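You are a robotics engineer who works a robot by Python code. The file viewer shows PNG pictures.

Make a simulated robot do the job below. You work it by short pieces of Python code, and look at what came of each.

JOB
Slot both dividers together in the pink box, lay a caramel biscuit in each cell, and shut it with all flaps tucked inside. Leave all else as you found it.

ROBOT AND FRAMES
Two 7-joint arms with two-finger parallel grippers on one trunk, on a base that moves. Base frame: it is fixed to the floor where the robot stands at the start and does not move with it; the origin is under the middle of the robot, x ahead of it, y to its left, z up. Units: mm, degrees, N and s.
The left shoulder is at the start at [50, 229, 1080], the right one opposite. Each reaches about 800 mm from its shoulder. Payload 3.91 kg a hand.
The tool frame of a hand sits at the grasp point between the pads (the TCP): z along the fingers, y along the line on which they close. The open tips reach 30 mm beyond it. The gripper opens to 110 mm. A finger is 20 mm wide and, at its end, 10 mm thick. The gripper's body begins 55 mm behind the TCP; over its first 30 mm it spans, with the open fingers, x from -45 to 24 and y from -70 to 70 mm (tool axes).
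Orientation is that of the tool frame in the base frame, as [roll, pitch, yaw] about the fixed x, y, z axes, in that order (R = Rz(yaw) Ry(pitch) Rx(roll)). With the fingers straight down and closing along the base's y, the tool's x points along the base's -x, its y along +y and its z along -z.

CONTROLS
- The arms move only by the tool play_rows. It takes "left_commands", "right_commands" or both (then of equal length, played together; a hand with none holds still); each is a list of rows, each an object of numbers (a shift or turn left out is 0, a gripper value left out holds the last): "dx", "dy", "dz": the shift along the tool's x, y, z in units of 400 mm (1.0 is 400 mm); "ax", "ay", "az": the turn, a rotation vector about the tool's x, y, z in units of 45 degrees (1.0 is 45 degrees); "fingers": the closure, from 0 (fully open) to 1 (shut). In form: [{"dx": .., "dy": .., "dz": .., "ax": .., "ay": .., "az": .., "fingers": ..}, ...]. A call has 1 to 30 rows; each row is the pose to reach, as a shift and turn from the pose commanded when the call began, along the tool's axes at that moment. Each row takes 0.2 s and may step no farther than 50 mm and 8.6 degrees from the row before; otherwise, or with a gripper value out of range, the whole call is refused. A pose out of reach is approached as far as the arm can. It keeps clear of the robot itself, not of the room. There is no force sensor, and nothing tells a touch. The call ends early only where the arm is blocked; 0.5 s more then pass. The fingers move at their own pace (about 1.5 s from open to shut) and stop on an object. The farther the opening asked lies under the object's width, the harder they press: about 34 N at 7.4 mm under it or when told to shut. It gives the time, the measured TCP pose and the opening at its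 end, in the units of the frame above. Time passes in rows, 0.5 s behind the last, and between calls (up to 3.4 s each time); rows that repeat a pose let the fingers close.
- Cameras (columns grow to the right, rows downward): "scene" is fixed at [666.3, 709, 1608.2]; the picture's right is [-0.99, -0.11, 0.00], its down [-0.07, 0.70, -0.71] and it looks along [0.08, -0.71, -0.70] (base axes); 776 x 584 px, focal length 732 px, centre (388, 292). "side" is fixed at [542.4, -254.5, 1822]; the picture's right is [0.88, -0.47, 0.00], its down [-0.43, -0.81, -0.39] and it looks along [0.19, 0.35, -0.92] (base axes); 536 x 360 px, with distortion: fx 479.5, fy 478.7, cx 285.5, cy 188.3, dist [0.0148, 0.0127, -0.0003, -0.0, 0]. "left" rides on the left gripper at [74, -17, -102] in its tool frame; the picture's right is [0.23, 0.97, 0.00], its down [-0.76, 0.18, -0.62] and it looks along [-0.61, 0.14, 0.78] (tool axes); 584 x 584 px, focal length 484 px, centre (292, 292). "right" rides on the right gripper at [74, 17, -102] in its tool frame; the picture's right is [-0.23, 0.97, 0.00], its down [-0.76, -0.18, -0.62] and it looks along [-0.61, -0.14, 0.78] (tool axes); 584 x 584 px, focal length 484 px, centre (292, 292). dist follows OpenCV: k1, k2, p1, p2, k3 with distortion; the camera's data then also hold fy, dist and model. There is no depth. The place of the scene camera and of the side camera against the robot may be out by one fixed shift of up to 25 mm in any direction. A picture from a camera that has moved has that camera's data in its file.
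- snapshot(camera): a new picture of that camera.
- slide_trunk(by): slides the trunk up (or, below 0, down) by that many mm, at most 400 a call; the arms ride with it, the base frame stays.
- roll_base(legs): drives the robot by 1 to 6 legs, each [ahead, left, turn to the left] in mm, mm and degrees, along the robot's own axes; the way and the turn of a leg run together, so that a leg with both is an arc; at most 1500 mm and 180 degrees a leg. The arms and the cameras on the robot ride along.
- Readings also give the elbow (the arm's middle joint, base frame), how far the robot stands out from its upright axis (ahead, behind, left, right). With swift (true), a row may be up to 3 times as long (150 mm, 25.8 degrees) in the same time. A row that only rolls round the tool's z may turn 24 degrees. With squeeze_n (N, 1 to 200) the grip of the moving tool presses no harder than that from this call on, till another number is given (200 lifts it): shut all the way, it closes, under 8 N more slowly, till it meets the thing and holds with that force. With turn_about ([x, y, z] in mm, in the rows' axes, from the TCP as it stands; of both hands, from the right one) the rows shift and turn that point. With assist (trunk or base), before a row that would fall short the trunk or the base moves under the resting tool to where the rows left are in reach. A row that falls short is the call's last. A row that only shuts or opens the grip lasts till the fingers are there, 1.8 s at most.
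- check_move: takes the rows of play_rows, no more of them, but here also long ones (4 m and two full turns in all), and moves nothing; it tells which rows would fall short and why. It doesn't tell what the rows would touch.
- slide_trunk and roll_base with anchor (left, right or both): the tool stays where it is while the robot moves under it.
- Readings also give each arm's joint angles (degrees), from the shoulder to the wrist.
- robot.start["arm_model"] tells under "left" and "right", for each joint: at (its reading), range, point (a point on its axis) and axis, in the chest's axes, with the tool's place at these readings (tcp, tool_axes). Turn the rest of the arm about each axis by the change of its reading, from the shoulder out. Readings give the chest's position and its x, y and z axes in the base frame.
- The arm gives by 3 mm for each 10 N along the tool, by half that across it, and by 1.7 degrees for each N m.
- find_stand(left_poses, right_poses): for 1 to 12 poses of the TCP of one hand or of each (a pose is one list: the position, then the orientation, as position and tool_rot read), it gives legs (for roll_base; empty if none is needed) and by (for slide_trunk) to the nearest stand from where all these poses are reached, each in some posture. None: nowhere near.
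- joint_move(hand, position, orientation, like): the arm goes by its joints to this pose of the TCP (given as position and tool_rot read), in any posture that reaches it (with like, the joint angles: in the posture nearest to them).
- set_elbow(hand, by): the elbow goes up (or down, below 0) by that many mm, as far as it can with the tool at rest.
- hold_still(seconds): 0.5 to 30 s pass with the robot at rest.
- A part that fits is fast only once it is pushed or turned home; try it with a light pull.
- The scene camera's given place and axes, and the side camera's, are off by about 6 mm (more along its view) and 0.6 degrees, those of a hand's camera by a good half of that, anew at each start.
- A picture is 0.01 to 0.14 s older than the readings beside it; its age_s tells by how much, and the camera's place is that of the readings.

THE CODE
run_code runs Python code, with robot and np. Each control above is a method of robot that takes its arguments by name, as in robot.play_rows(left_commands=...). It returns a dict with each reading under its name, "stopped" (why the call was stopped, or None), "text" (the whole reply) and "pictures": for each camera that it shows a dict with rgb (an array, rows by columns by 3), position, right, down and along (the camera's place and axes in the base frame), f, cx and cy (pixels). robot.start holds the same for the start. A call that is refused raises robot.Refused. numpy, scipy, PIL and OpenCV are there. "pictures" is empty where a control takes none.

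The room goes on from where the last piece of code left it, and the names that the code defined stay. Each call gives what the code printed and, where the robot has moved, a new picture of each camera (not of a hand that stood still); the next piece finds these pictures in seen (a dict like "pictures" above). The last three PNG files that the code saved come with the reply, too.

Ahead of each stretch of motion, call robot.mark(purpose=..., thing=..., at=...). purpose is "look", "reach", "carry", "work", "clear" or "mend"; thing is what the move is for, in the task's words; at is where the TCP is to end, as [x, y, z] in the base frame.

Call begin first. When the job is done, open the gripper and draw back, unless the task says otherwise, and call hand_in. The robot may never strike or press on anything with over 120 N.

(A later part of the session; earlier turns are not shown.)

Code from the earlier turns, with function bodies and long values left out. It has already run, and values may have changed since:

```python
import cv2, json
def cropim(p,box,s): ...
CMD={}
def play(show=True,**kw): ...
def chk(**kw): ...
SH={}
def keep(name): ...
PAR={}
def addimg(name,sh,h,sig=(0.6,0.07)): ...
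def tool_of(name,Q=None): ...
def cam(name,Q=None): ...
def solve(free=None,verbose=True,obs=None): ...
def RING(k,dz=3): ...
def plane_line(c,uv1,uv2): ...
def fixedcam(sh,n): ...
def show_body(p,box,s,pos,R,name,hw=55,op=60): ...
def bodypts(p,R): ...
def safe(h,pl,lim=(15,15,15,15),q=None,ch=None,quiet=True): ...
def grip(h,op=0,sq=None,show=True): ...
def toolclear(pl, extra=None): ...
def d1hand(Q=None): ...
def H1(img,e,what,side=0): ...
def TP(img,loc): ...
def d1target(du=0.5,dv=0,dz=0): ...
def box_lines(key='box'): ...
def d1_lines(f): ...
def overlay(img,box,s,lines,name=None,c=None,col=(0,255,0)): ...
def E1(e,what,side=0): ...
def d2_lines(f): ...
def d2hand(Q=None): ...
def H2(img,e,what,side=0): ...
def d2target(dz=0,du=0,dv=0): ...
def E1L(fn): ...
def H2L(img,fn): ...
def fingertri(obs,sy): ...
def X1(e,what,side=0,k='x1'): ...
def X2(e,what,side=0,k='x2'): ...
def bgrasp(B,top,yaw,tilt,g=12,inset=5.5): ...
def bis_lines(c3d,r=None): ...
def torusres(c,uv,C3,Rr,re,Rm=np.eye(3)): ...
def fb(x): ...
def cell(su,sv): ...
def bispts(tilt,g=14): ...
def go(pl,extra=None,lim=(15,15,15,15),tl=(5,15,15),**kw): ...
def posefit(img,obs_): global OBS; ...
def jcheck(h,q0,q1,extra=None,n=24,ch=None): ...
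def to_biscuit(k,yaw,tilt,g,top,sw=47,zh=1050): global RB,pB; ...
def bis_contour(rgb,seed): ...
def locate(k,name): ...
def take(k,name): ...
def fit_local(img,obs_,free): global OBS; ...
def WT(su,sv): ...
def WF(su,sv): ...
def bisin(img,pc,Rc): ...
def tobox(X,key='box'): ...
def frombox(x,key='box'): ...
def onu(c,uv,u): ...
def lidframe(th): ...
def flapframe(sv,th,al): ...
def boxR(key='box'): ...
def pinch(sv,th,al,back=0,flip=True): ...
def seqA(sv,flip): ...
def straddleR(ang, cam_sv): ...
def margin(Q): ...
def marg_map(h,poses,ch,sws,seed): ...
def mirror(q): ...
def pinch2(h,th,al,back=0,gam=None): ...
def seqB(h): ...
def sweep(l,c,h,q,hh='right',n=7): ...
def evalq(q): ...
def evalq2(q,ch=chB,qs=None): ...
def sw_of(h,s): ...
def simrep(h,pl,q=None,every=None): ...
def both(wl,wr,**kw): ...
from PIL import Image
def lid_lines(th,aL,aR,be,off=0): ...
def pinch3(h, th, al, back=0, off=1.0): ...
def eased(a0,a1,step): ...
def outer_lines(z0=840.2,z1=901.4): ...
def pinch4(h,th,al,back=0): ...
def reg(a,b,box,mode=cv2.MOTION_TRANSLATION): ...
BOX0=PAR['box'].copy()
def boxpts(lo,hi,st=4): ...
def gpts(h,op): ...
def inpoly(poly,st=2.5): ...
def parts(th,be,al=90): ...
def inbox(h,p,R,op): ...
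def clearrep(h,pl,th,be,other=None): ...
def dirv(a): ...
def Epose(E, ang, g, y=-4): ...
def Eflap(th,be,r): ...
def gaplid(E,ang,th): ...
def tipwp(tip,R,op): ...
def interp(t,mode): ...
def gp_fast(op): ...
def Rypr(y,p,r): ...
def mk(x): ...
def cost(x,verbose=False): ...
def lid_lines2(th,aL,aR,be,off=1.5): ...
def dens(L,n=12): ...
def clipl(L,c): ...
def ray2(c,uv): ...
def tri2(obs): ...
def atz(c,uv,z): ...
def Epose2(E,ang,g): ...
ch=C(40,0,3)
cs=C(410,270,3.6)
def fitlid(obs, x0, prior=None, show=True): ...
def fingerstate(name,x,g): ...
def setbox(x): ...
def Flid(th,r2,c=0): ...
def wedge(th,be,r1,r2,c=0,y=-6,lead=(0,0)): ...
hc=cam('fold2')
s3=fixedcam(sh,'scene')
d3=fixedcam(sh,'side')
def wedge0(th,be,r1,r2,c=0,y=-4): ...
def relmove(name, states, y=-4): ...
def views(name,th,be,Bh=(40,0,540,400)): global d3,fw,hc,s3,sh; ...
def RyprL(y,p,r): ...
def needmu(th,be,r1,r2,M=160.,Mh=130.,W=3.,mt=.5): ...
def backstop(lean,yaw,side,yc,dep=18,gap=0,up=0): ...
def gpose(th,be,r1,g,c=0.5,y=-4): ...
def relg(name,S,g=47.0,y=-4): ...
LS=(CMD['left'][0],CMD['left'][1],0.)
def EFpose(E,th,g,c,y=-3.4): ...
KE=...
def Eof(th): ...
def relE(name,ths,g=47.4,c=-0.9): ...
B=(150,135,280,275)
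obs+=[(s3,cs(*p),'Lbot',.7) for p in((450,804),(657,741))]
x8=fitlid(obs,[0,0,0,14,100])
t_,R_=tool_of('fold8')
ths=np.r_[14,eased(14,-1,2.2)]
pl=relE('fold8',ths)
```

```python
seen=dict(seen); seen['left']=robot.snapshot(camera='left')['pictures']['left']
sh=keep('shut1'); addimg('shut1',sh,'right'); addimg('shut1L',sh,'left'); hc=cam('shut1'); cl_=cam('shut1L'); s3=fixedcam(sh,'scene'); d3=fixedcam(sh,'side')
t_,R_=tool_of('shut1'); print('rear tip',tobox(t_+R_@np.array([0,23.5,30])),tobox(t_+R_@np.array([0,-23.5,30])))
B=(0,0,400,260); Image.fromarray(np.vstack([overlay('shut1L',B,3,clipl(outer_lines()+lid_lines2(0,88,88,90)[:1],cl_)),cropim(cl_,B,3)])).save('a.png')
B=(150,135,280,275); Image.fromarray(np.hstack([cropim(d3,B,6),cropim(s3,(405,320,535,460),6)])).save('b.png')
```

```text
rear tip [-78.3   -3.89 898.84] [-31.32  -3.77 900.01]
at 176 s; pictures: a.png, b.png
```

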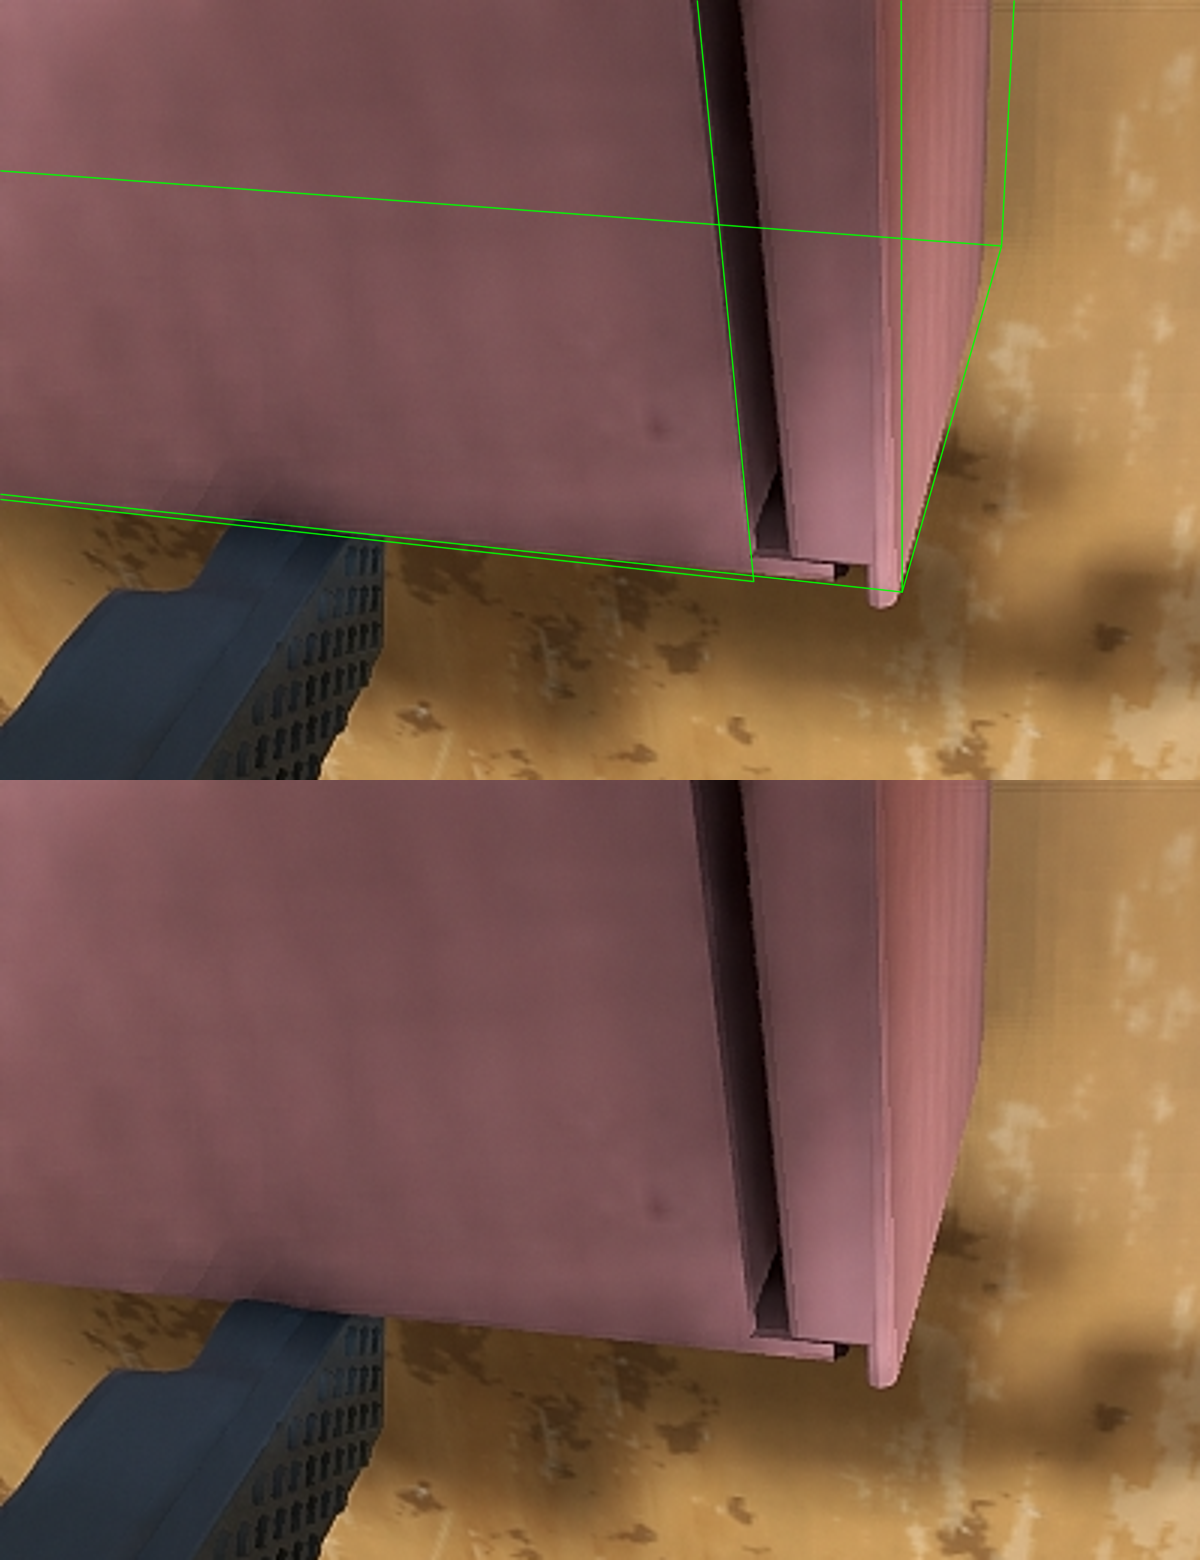

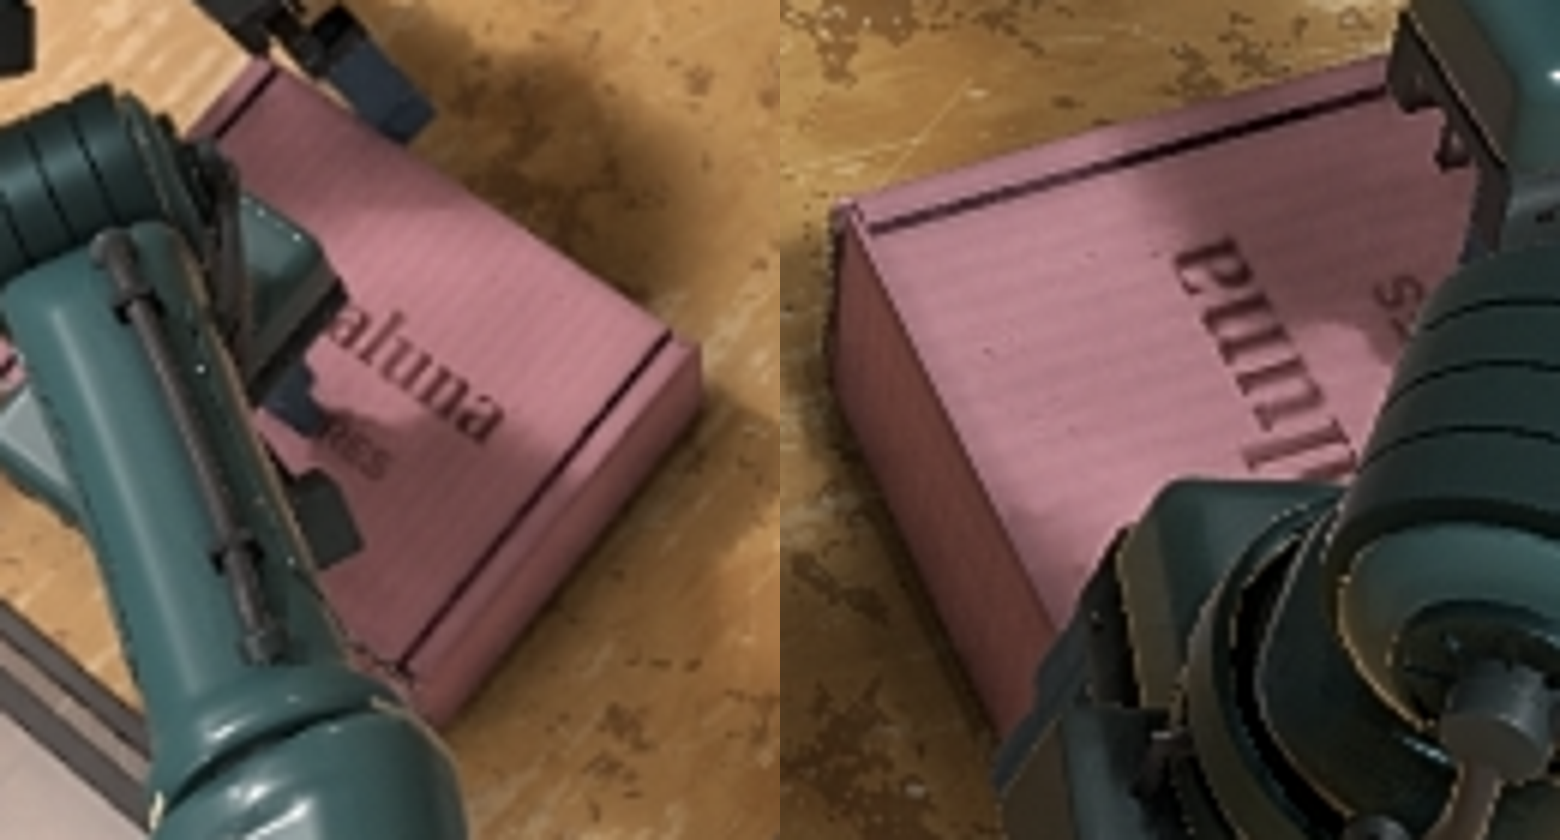

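```python
pR,RR_=CMD['right']; tipR=tobox(pR+30*RR_[:,2]); pl0,Rl0=CMD['left']; tipL0=tobox(pl0+30*Rl0[:,2])
wr=[tipwp(tipR+[-2,0,24],RR_,47),tipwp([-75,-70,1015],straddleR(278,-1),110)]
Rl1=backstop(28,-12,8,0)[1]
wl=[tipwp(tipL0+[10,10,34],Rl0,110),tipwp([0,265,1005],Rl1,110)]
a,b=both(wl,wr,v=[16,32])
clearrep('left',a,0,90,b); clearrep('right',b,0,90,a); simrep('left',a); simrep('right',b); chk(left=a,right=b)
```

```text
0 [104. 101. 883.] op 110 lid   0.3 sL  32.7 sR 124.0 front  97.9 wall   0.4 other  61.3 table   32
1 [107. 103. 892.] op 110 lid   4.1 sL  32.3 sR 127.0 front 107.7 wall   4.2 other  65.5 table   41
2 [110. 108. 906.] op 110 lid  12.0 sL  31.5 sR 133.1 front 121.3 wall  12.1 other  71.7 table   54
3 [105. 120. 919.] op 110 lid  20.9 sL  27.2 sR 145.8 front 131.6 wall  21.5 other  79.0 table   67
4 [ 91. 140. 931.] op 110 lid  32.3 sL  32.3 sR 166.3 front 141.5 wall  33.7 other  93.2 table   80
5 [ 76. 161. 944.] op 110 lid  47.4 sL  47.4 sR 189.8 front 131.7 wall  47.9 other 113.0 table   92
6 [ 60. 182. 956.] op 110 lid  66.7 sL  66.7 sR 213.8 front 127.6 wall  64.2 other 135.4 table  104
7 [ 45. 203. 969.] op 110 lid  88.4 sL  88.4 sR 237.9 front 129.7 wall  84.2 other 162.4 table  116
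8 [ 30. 224. 981.] op 110 lid 111.2 sL 111.2 sR 262.2 front 137.7 wall 106.0 other 191.0 table  128
9 [ 14. 245. 993.] op 110 lid 134.4 sL 134.4 sR 285.9 front 150.7 wall 128.6 other 216.0 table  140
10 [   4.  260. 1002.] op 110 lid 150.7 sL 150.7 sR 302.4 front 162.0 wall 144.6 other 232.9 table  148
11 [   0.  265. 1005.] op 110 lid 156.3 sL 156.3 sR 308.0 front 166.2 wall 150.1 other 238.7 table  151
0 [-56.  -4. 900.] op  47 lid  -0.8 sL  79.9 sR  71.5 front   5.6 wall   2.2 other  61.3 table   59
1 [-56.  -4. 904.] op  47 lid   0.4 sL  79.9 sR  71.5 front   6.0 wall   4.2 other  65.5 table   63
2 [-57.  -5. 911.] op  47 lid   7.5 sL  80.7 sR  71.7 front  10.0 wall  11.1 other  71.7 table   70
3 [-58.  -8. 922.] op  47 lid  18.6 sL  85.8 sR  70.8 front  19.8 wall  22.0 other  79.0 table   81
4 [-60. -14. 935.] op  55 lid  31.6 sL  95.4 sR  69.9 front  33.3 wall  35.2 other  93.2 table   93
5 [-63. -23. 949.] op  65 lid  47.0 sL 110.2 sR  70.9 front  49.2 wall  51.0 other 113.0 table  107
6 [-66. -34. 964.] op  76 lid  63.0 sL 127.0 sR  76.1 front  65.2 wall  66.8 other 135.4 table  121
7 [-68. -45. 980.] op  86 lid  79.6 sL 145.1 sR  85.8 front  81.5 wall  83.0 other 162.4 table  135
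8 [-71. -56. 995.] op  97 lid  96.2 sL 163.4 sR  98.5 front  97.3 wall  98.7 other 191.0 table  148
9 [ -73.  -63. 1006.] op 107 lid 108.6 sL 177.1 sR 109.4 front 109.2 wall 110.5 other 216.0 table  158
10 [ -75.  -68. 1013.] op 110 lid 116.0 sL 185.7 sR 116.5 front 116.0 wall 116.7 other 232.9 table  164
11 [ -75.  -70. 1015.] op 110 lid 118.1 sL 188.5 sR 118.9 front 118.1 wall 118.7 other 238.7 table  166
left err 0.0 margin [ 66.  31.  48.  35.  68.  46. 123.] q end [104.  55. -98. 109.  83. -65.  49.] sw 4 elb [-177.  769. 1192.] clear [537.  18. 301. 819.]
right err 0.0 margin [ 54.  44.  36.  41.  61.  35. 143.] q end [ 116.   37. -107.  103.  103.  -80.  -29.] sw 17 elb [-132. -101. 1256.] clear [205.  75. 322. 167.]
every row is in reach
at 176 s; pictures: scene, side
```

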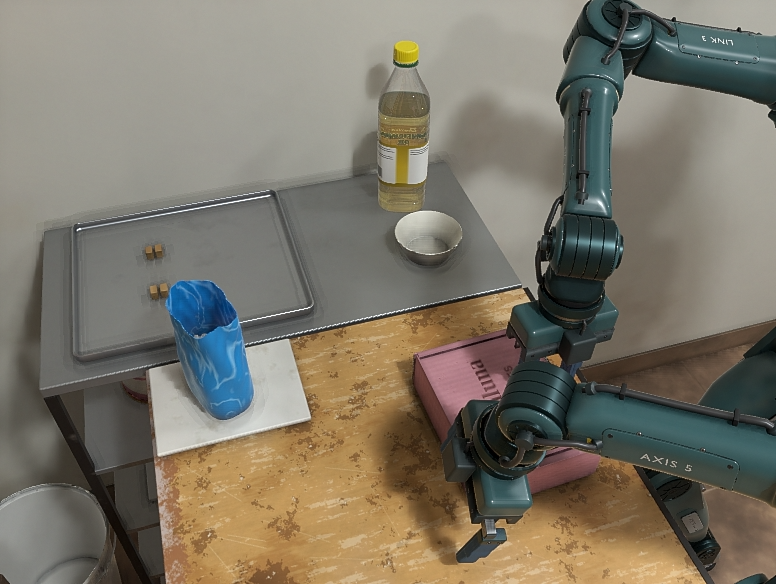

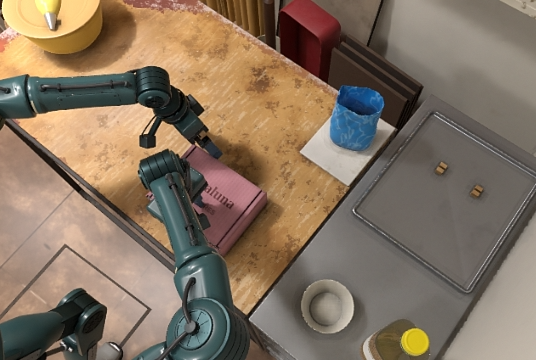

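```python
wr1=[tipwp(tipR+[-2,0,21],RR_,47)]; wl1=[tipwp(tipL0+[10,8,28],Rl0,110)]
a,b=both(wl1,wr1,v=14)
robot.mark(purpose='clear',thing='lid of the pink box',at=[float(x) for x in wr[-1][0]])
r=play(left=a,right=b)
```

```text
t 177.0 stopped None
left T [228.24 346.35 935.9 ] rot [-172.0, 12.8, -167.0] op 109.9 q [90.4, 7.6, -98.3, 45.6, 97.3, -69.3, 26.9] elb [ -57.  548. 1148.]
right T [ 66.51 223.77 949.6 ] rot [-179.0, 0.1, -64.9] op 46.7 q [104.6, 21.7, -111.4, 90.3, 103.1, -74.0, -28.2] elb [ -82.  -31. 1215.]
base T [-418.48  299.39] -0.1 chest [-417.81  298.67 1147.7 ] out [680.0, 295.0, 318.0, 395.0]
left meas-cmd [ 0.11 -1.26 -0.75] [0.18 0.11 0.07]
right meas-cmd [-0.89  0.37  0.42] [ 0.05  0.04 -0.11]
at 177 s; pictures: scene, right, left, side
```

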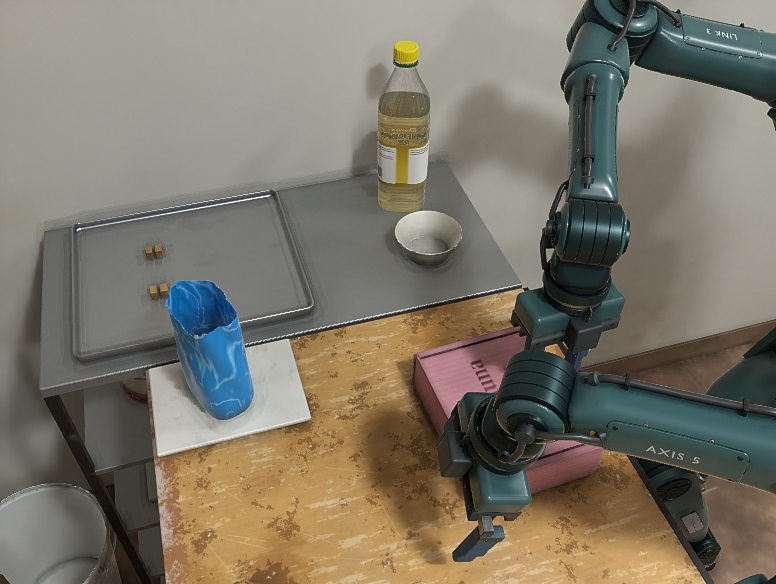

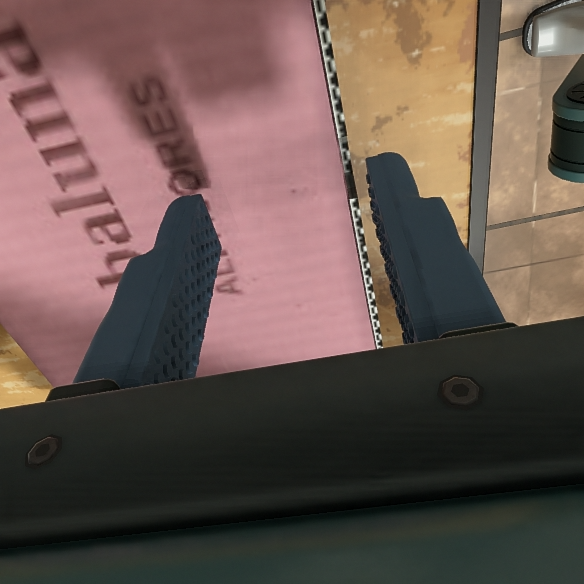

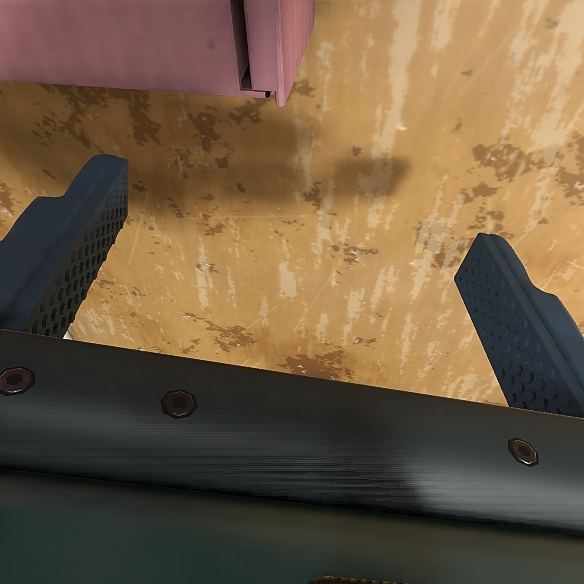

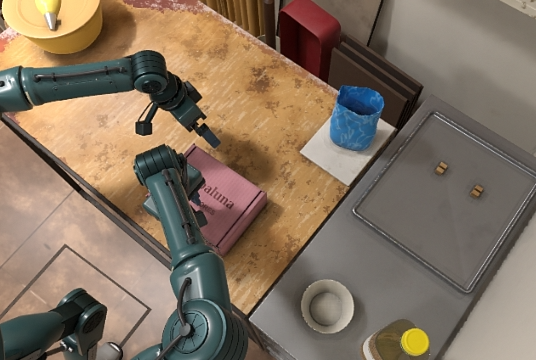

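```python
keep('lift1')
a,b=both(wl[1:],wr[1:],v=32)
clearrep('left',a[:4],0,90,b[:4]); clearrep('right',b[:4],0,90,a[:4])
robot.mark(purpose='clear',thing='pink box',at=[float(x) for x in b[-1][0]])
r=play(left=a,right=b)
```

```text
0 [109. 113. 911.] op 110 lid  16.1 sL  29.1 sR 138.5 front 126.1 wall  16.4 other  76.3 table   60
1 [ 97. 130. 921.] op 110 lid  22.5 sL  23.9 sR 155.0 front 132.4 wall  23.5 other  85.5 table   70
2 [ 81. 152. 935.] op 110 lid  37.5 sL  37.5 sR 179.2 front 133.1 wall  38.5 other 106.3 table   83
3 [ 65. 175. 949.] op 110 lid  57.0 sL  57.0 sR 204.6 front 126.5 wall  55.3 other 127.8 table   97
0 [-58.  -6. 922.] op  47 lid  18.4 sL  84.1 sR  72.4 front  19.7 wall  21.9 other  76.3 table   81
1 [-60. -11. 930.] op  51 lid  26.3 sL  91.3 sR  70.0 front  27.9 wall  29.9 other  85.5 table   88
2 [-62. -20. 943.] op  62 lid  40.1 sL 104.5 sR  69.0 front  42.5 wall  44.2 other 106.3 table  101
3 [-65. -31. 959.] op  73 lid  57.2 sL 121.9 sR  73.0 front  59.6 wall  61.2 other 127.8 table  116
t 179.4 stopped None
left T [ 101.13  498.81 1030.7 ] rot [-171.1, 27.6, -162.8] op 109.9 q [105.7, 54.5, -100.5, 108.9, 84.0, -64.5, 49.5] elb [-176.  767. 1202.]
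right T [  49.23  155.77 1044.2 ] rot [-171.9, 0.0, -64.8] op 110.0 q [116.6, 36.3, -108.4, 103.5, 103.2, -79.5, -29.1] elb [-132. -101. 1260.]
base T [-418.48  299.39] -0.1 chest [-417.22  297.23 1148.3 ] out [550.0, 295.0, 536.0, 465.0]
left meas-cmd [ 0.06 -2.02 -0.53] [ 0.09  0.14 -0.05]
right meas-cmd [ 0.04 -1.07 -0.51] [ 0.04 -0.09  0.11]
at 179 s; pictures: scene, right, left, side
```

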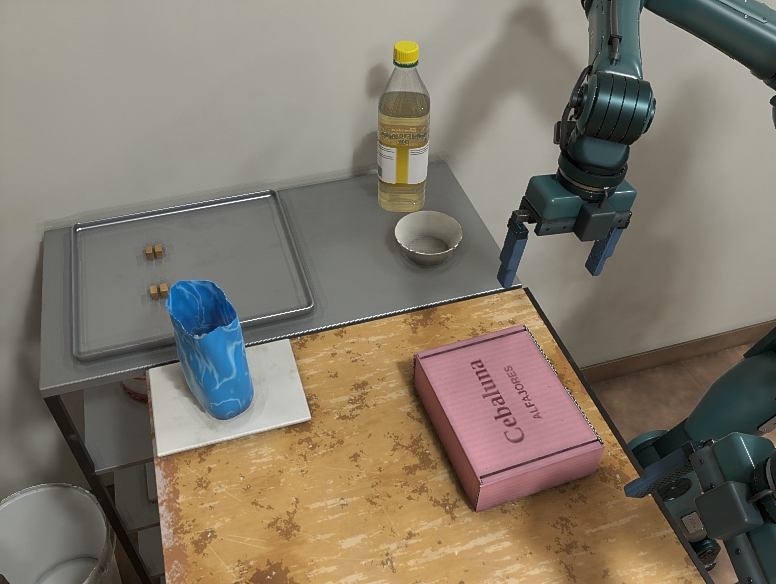

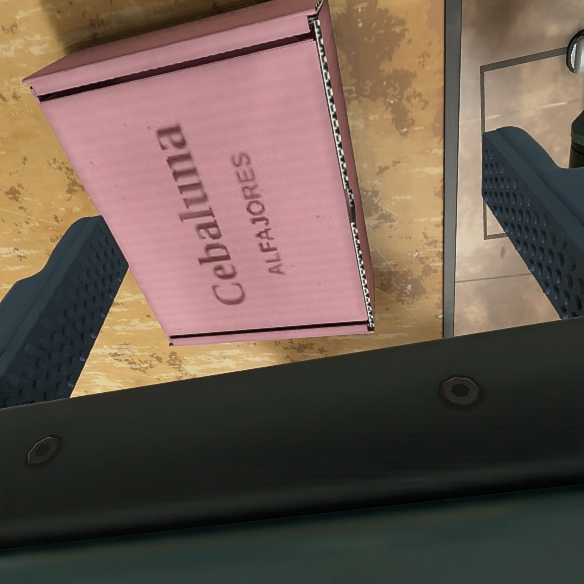

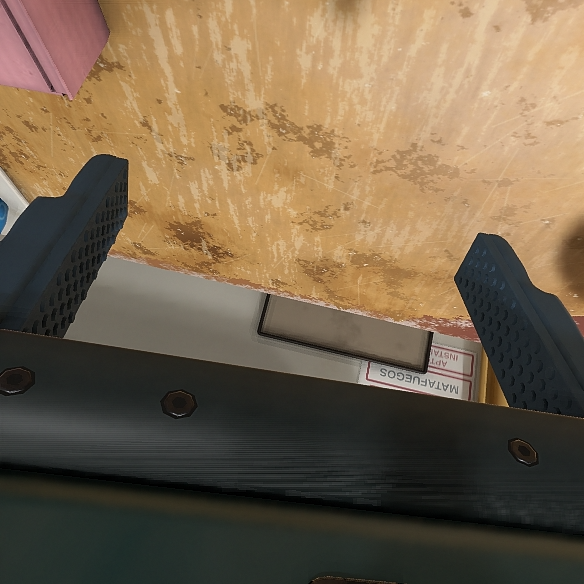

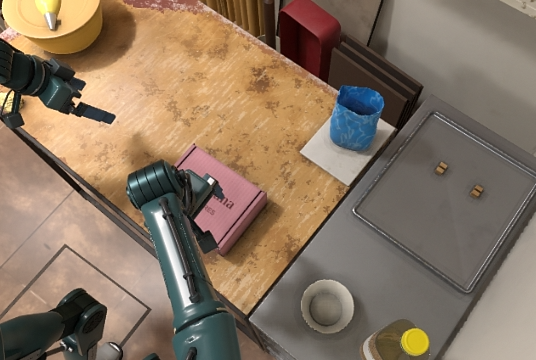

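```python
sh=keep('end')
def reg2(a,b,box):
    g=lambda p: cv2.GaussianBlur(cv2.cvtColor(p['rgb'],cv2.COLOR_RGB2GRAY).astype(np.float32),(0,0),0.7)
    hp=lambda A: (A-cv2.GaussianBlur(A,(0,0),3))/cv2.GaussianBlur(A,(0,0),3)
    A=hp(g(a))[box[1]:box[3],box[0]:box[2]]; Bm=hp(g(b))[box[1]-4:box[3]+4,box[0]-4:box[2]+4]
    up=lambda X: cv2.resize(X,None,fx=8,fy=8,interpolation=cv2.INTER_CUBIC)
    m=cv2.matchTemplate(up(Bm),up(A),cv2.TM_CCOEFF_NORMED); _,mx,_,loc=cv2.minMaxLoc(m); return round(mx,2),(np.array(loc)-32)/8
P_=lambda n: SH[n]['pics']['scene']
for n in('shut1','lift1'): print(n,'-> end: print on lid',reg2(P_(n),P_('end'),(468,356,494,388)),'rear corner',reg2(P_(n),P_('end'),(408,346,430,366)))
s3=fixedcam(sh,'scene'); addimg('end',sh,'right')
Image.fromarray(cropim(s3,(400,310,620,520),6)).save('a.png')
st0=robot.start['pictures']
Image.fromarray(np.vstack([np.hstack([st0['scene']['rgb'],sh['pics']['scene']['rgb']]),np.hstack([cropim(st0['side'],(0,0,536,360),776/536)[:,:776],cropim(sh['pics']['side'],(0,0,536,360),776/536)[:,:776]])])).save('b.png')
Image.fromarray(cropim(cam('end'),(0,0,420,360),3.3)).save('c.png')
print('box moved',np.round(PAR['box']-BOX0,1))
```

```text
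shut1 -> end: print on lid (0.98, array([0.12, 0.  ])) rear corner (0.99, array([0.12, 0.  ]))
lift1 -> end: print on lid (0.98, array([0., 0.])) rear corner (0.99, array([0., 0.]))
box moved [11.9  1.2  2.1]
at 179 s; pictures: a.png, b.png, c.png
```

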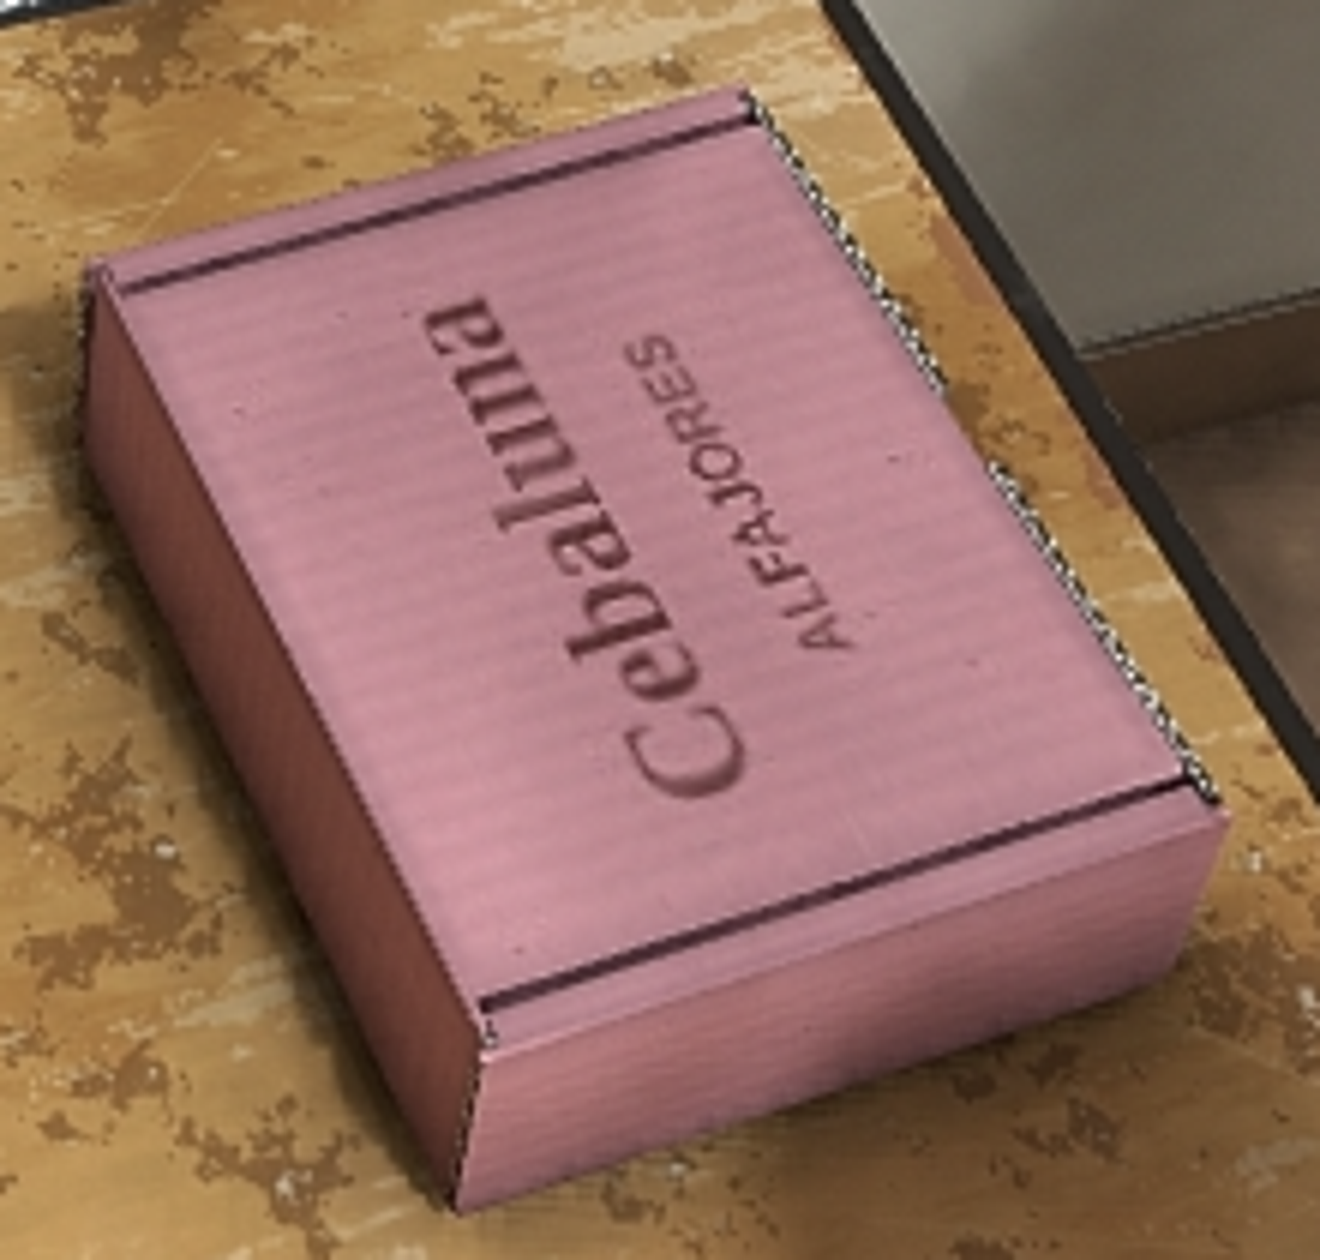

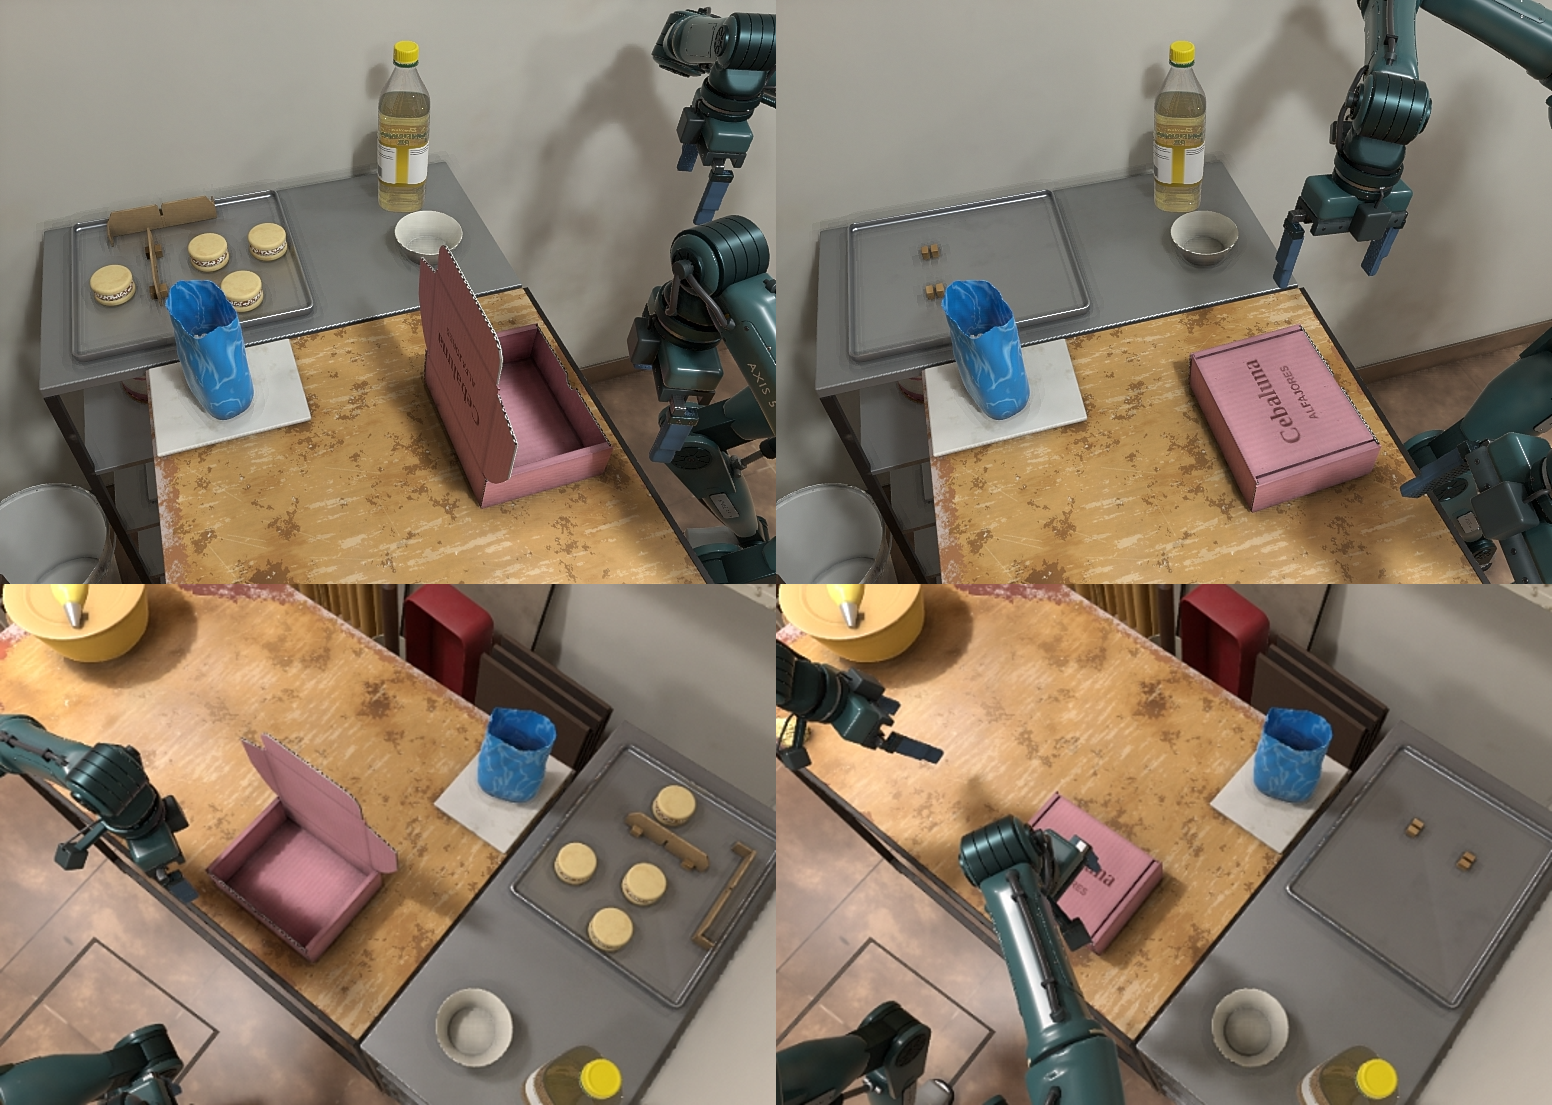

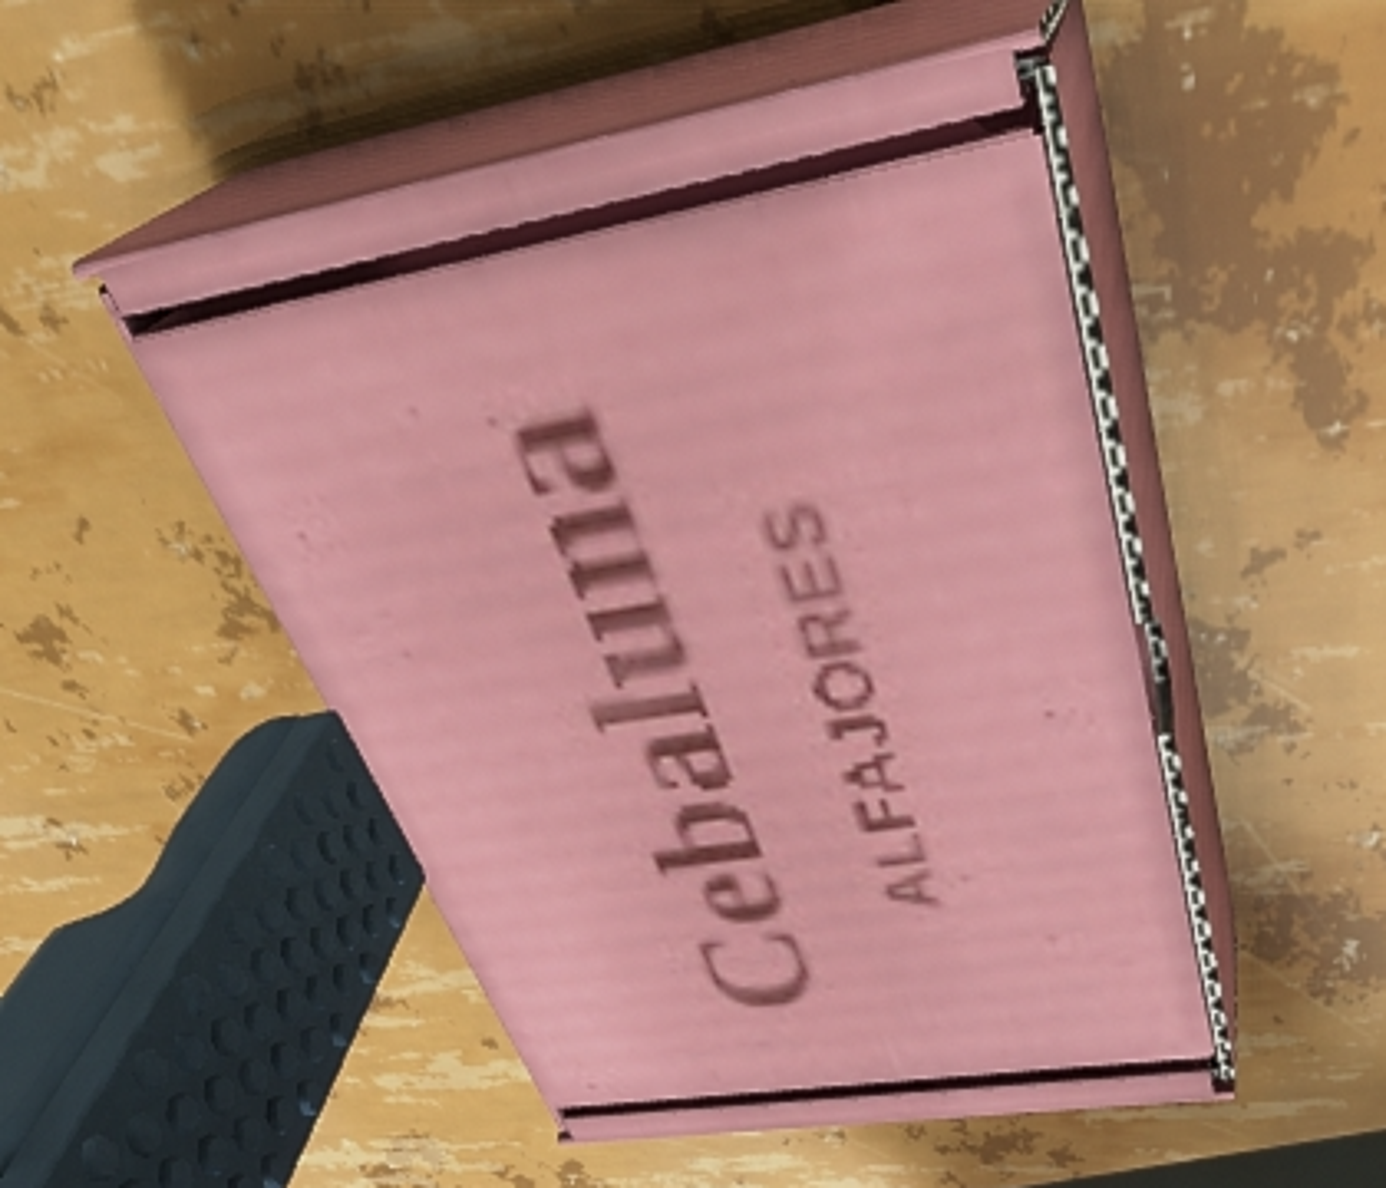

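```python
Image.fromarray(np.hstack([cropim(st0['side'],(410,150,536,280),6),cropim(sh['pics']['side'],(410,150,536,280),6)])).save('a.png')
Image.fromarray(np.hstack([cropim(st0['scene'],(90,180,240,310),5.5),cropim(sh['pics']['scene'],(90,180,240,310),5.5)])).save('b.png')
ims=[cropim(SH[n]['pics']['right'],(0,0,584,400),0.8) for n in('A','B','C','D','E','F') if 'right' in SH[n]['pics']]
while len(ims)<6: ims.append(ims[-1]*0)
Image.fromarray(np.vstack([np.hstack(ims[:3]),np.hstack(ims[3:6])])).save('c.png')
```

```text
at 179 s; pictures: a.png, b.png, c.png
```

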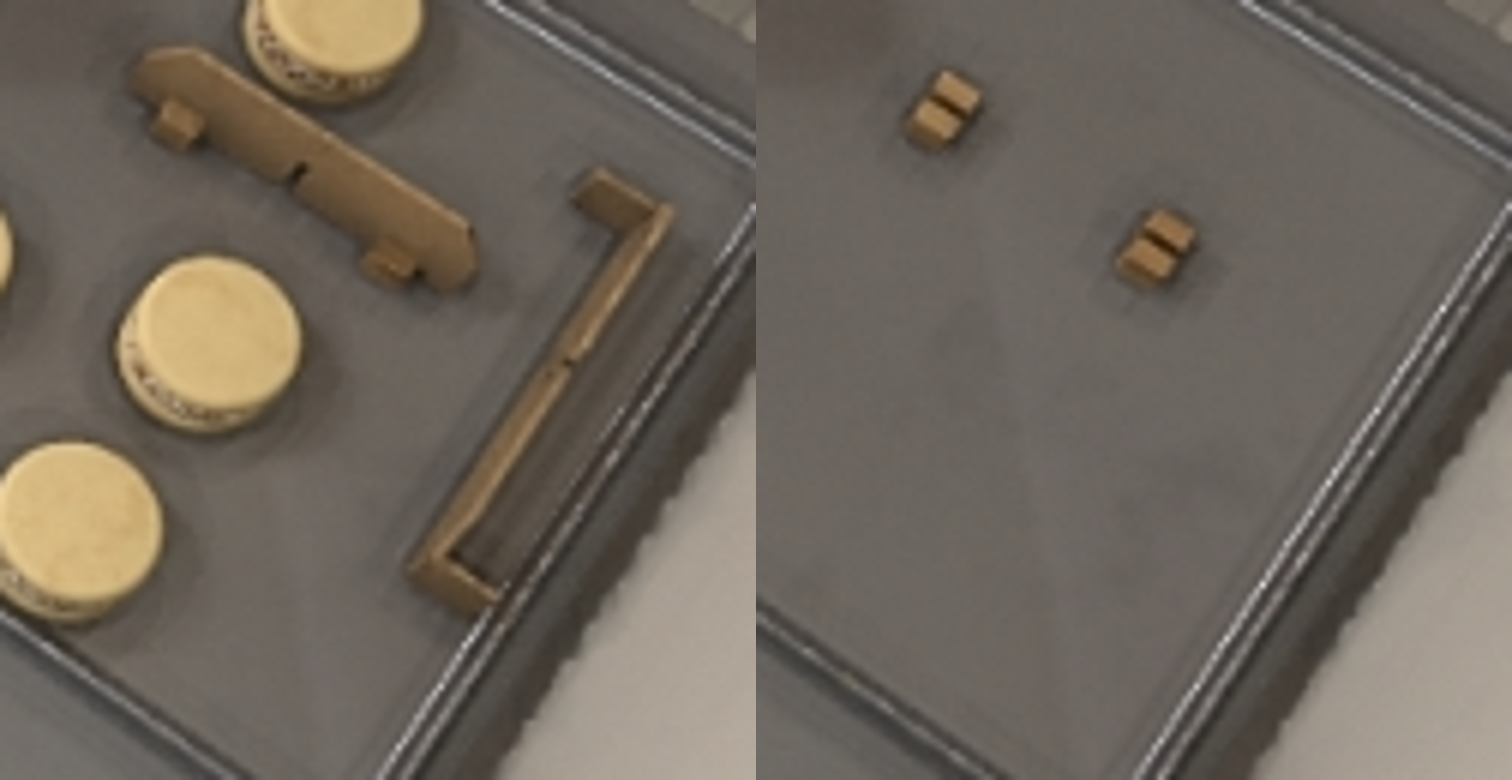

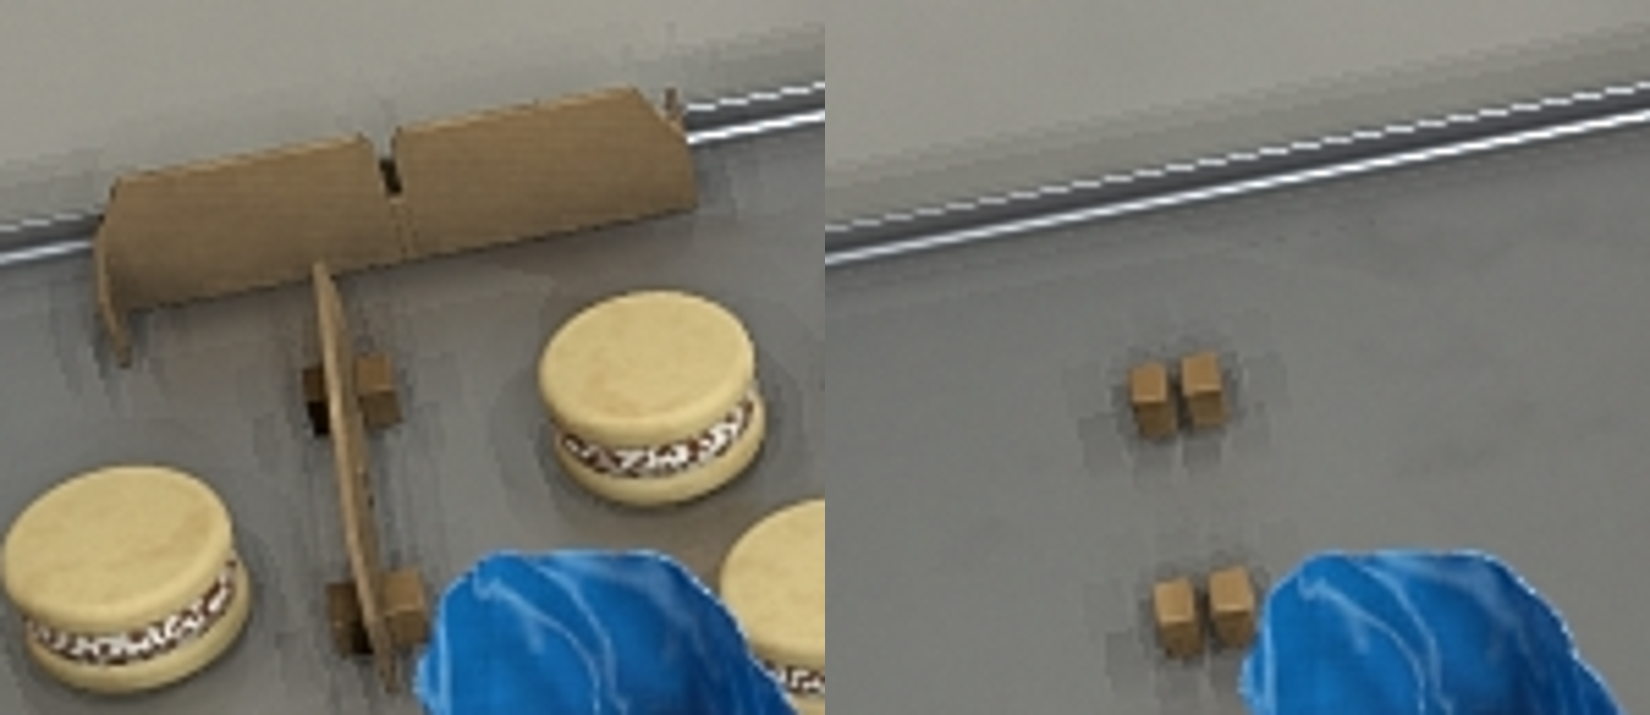

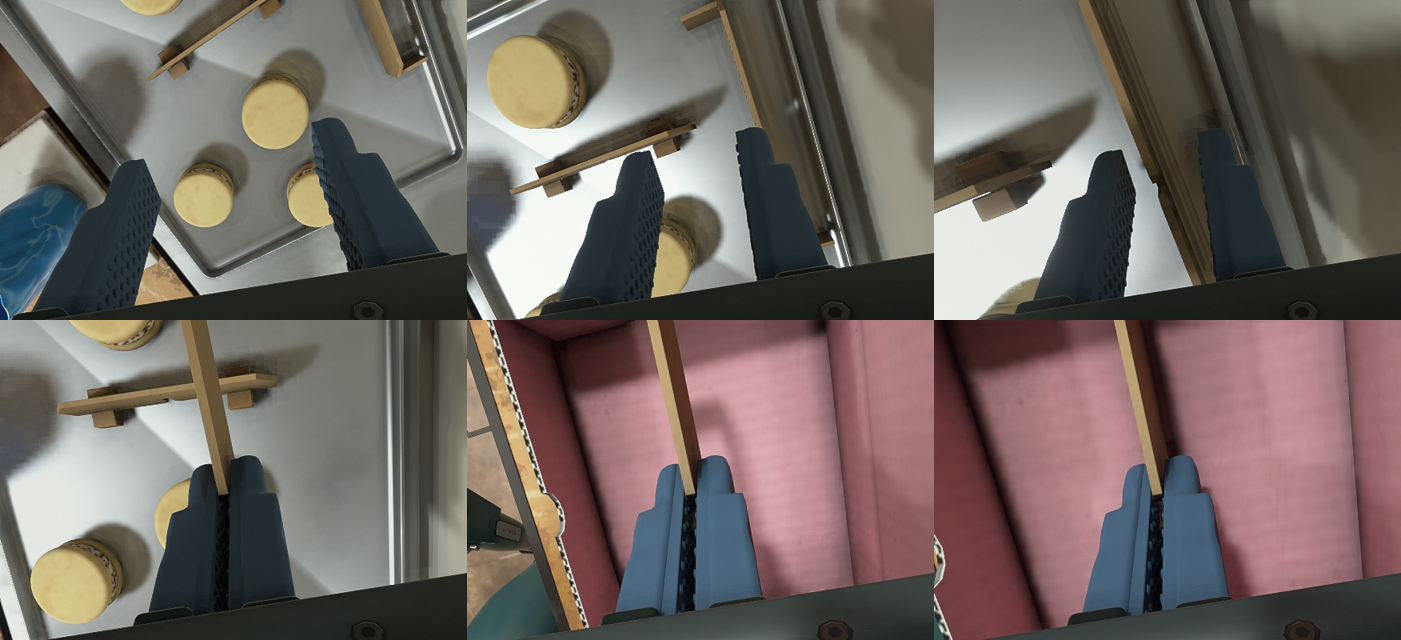

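Request:
hand_in()

```text
Handed in.
```

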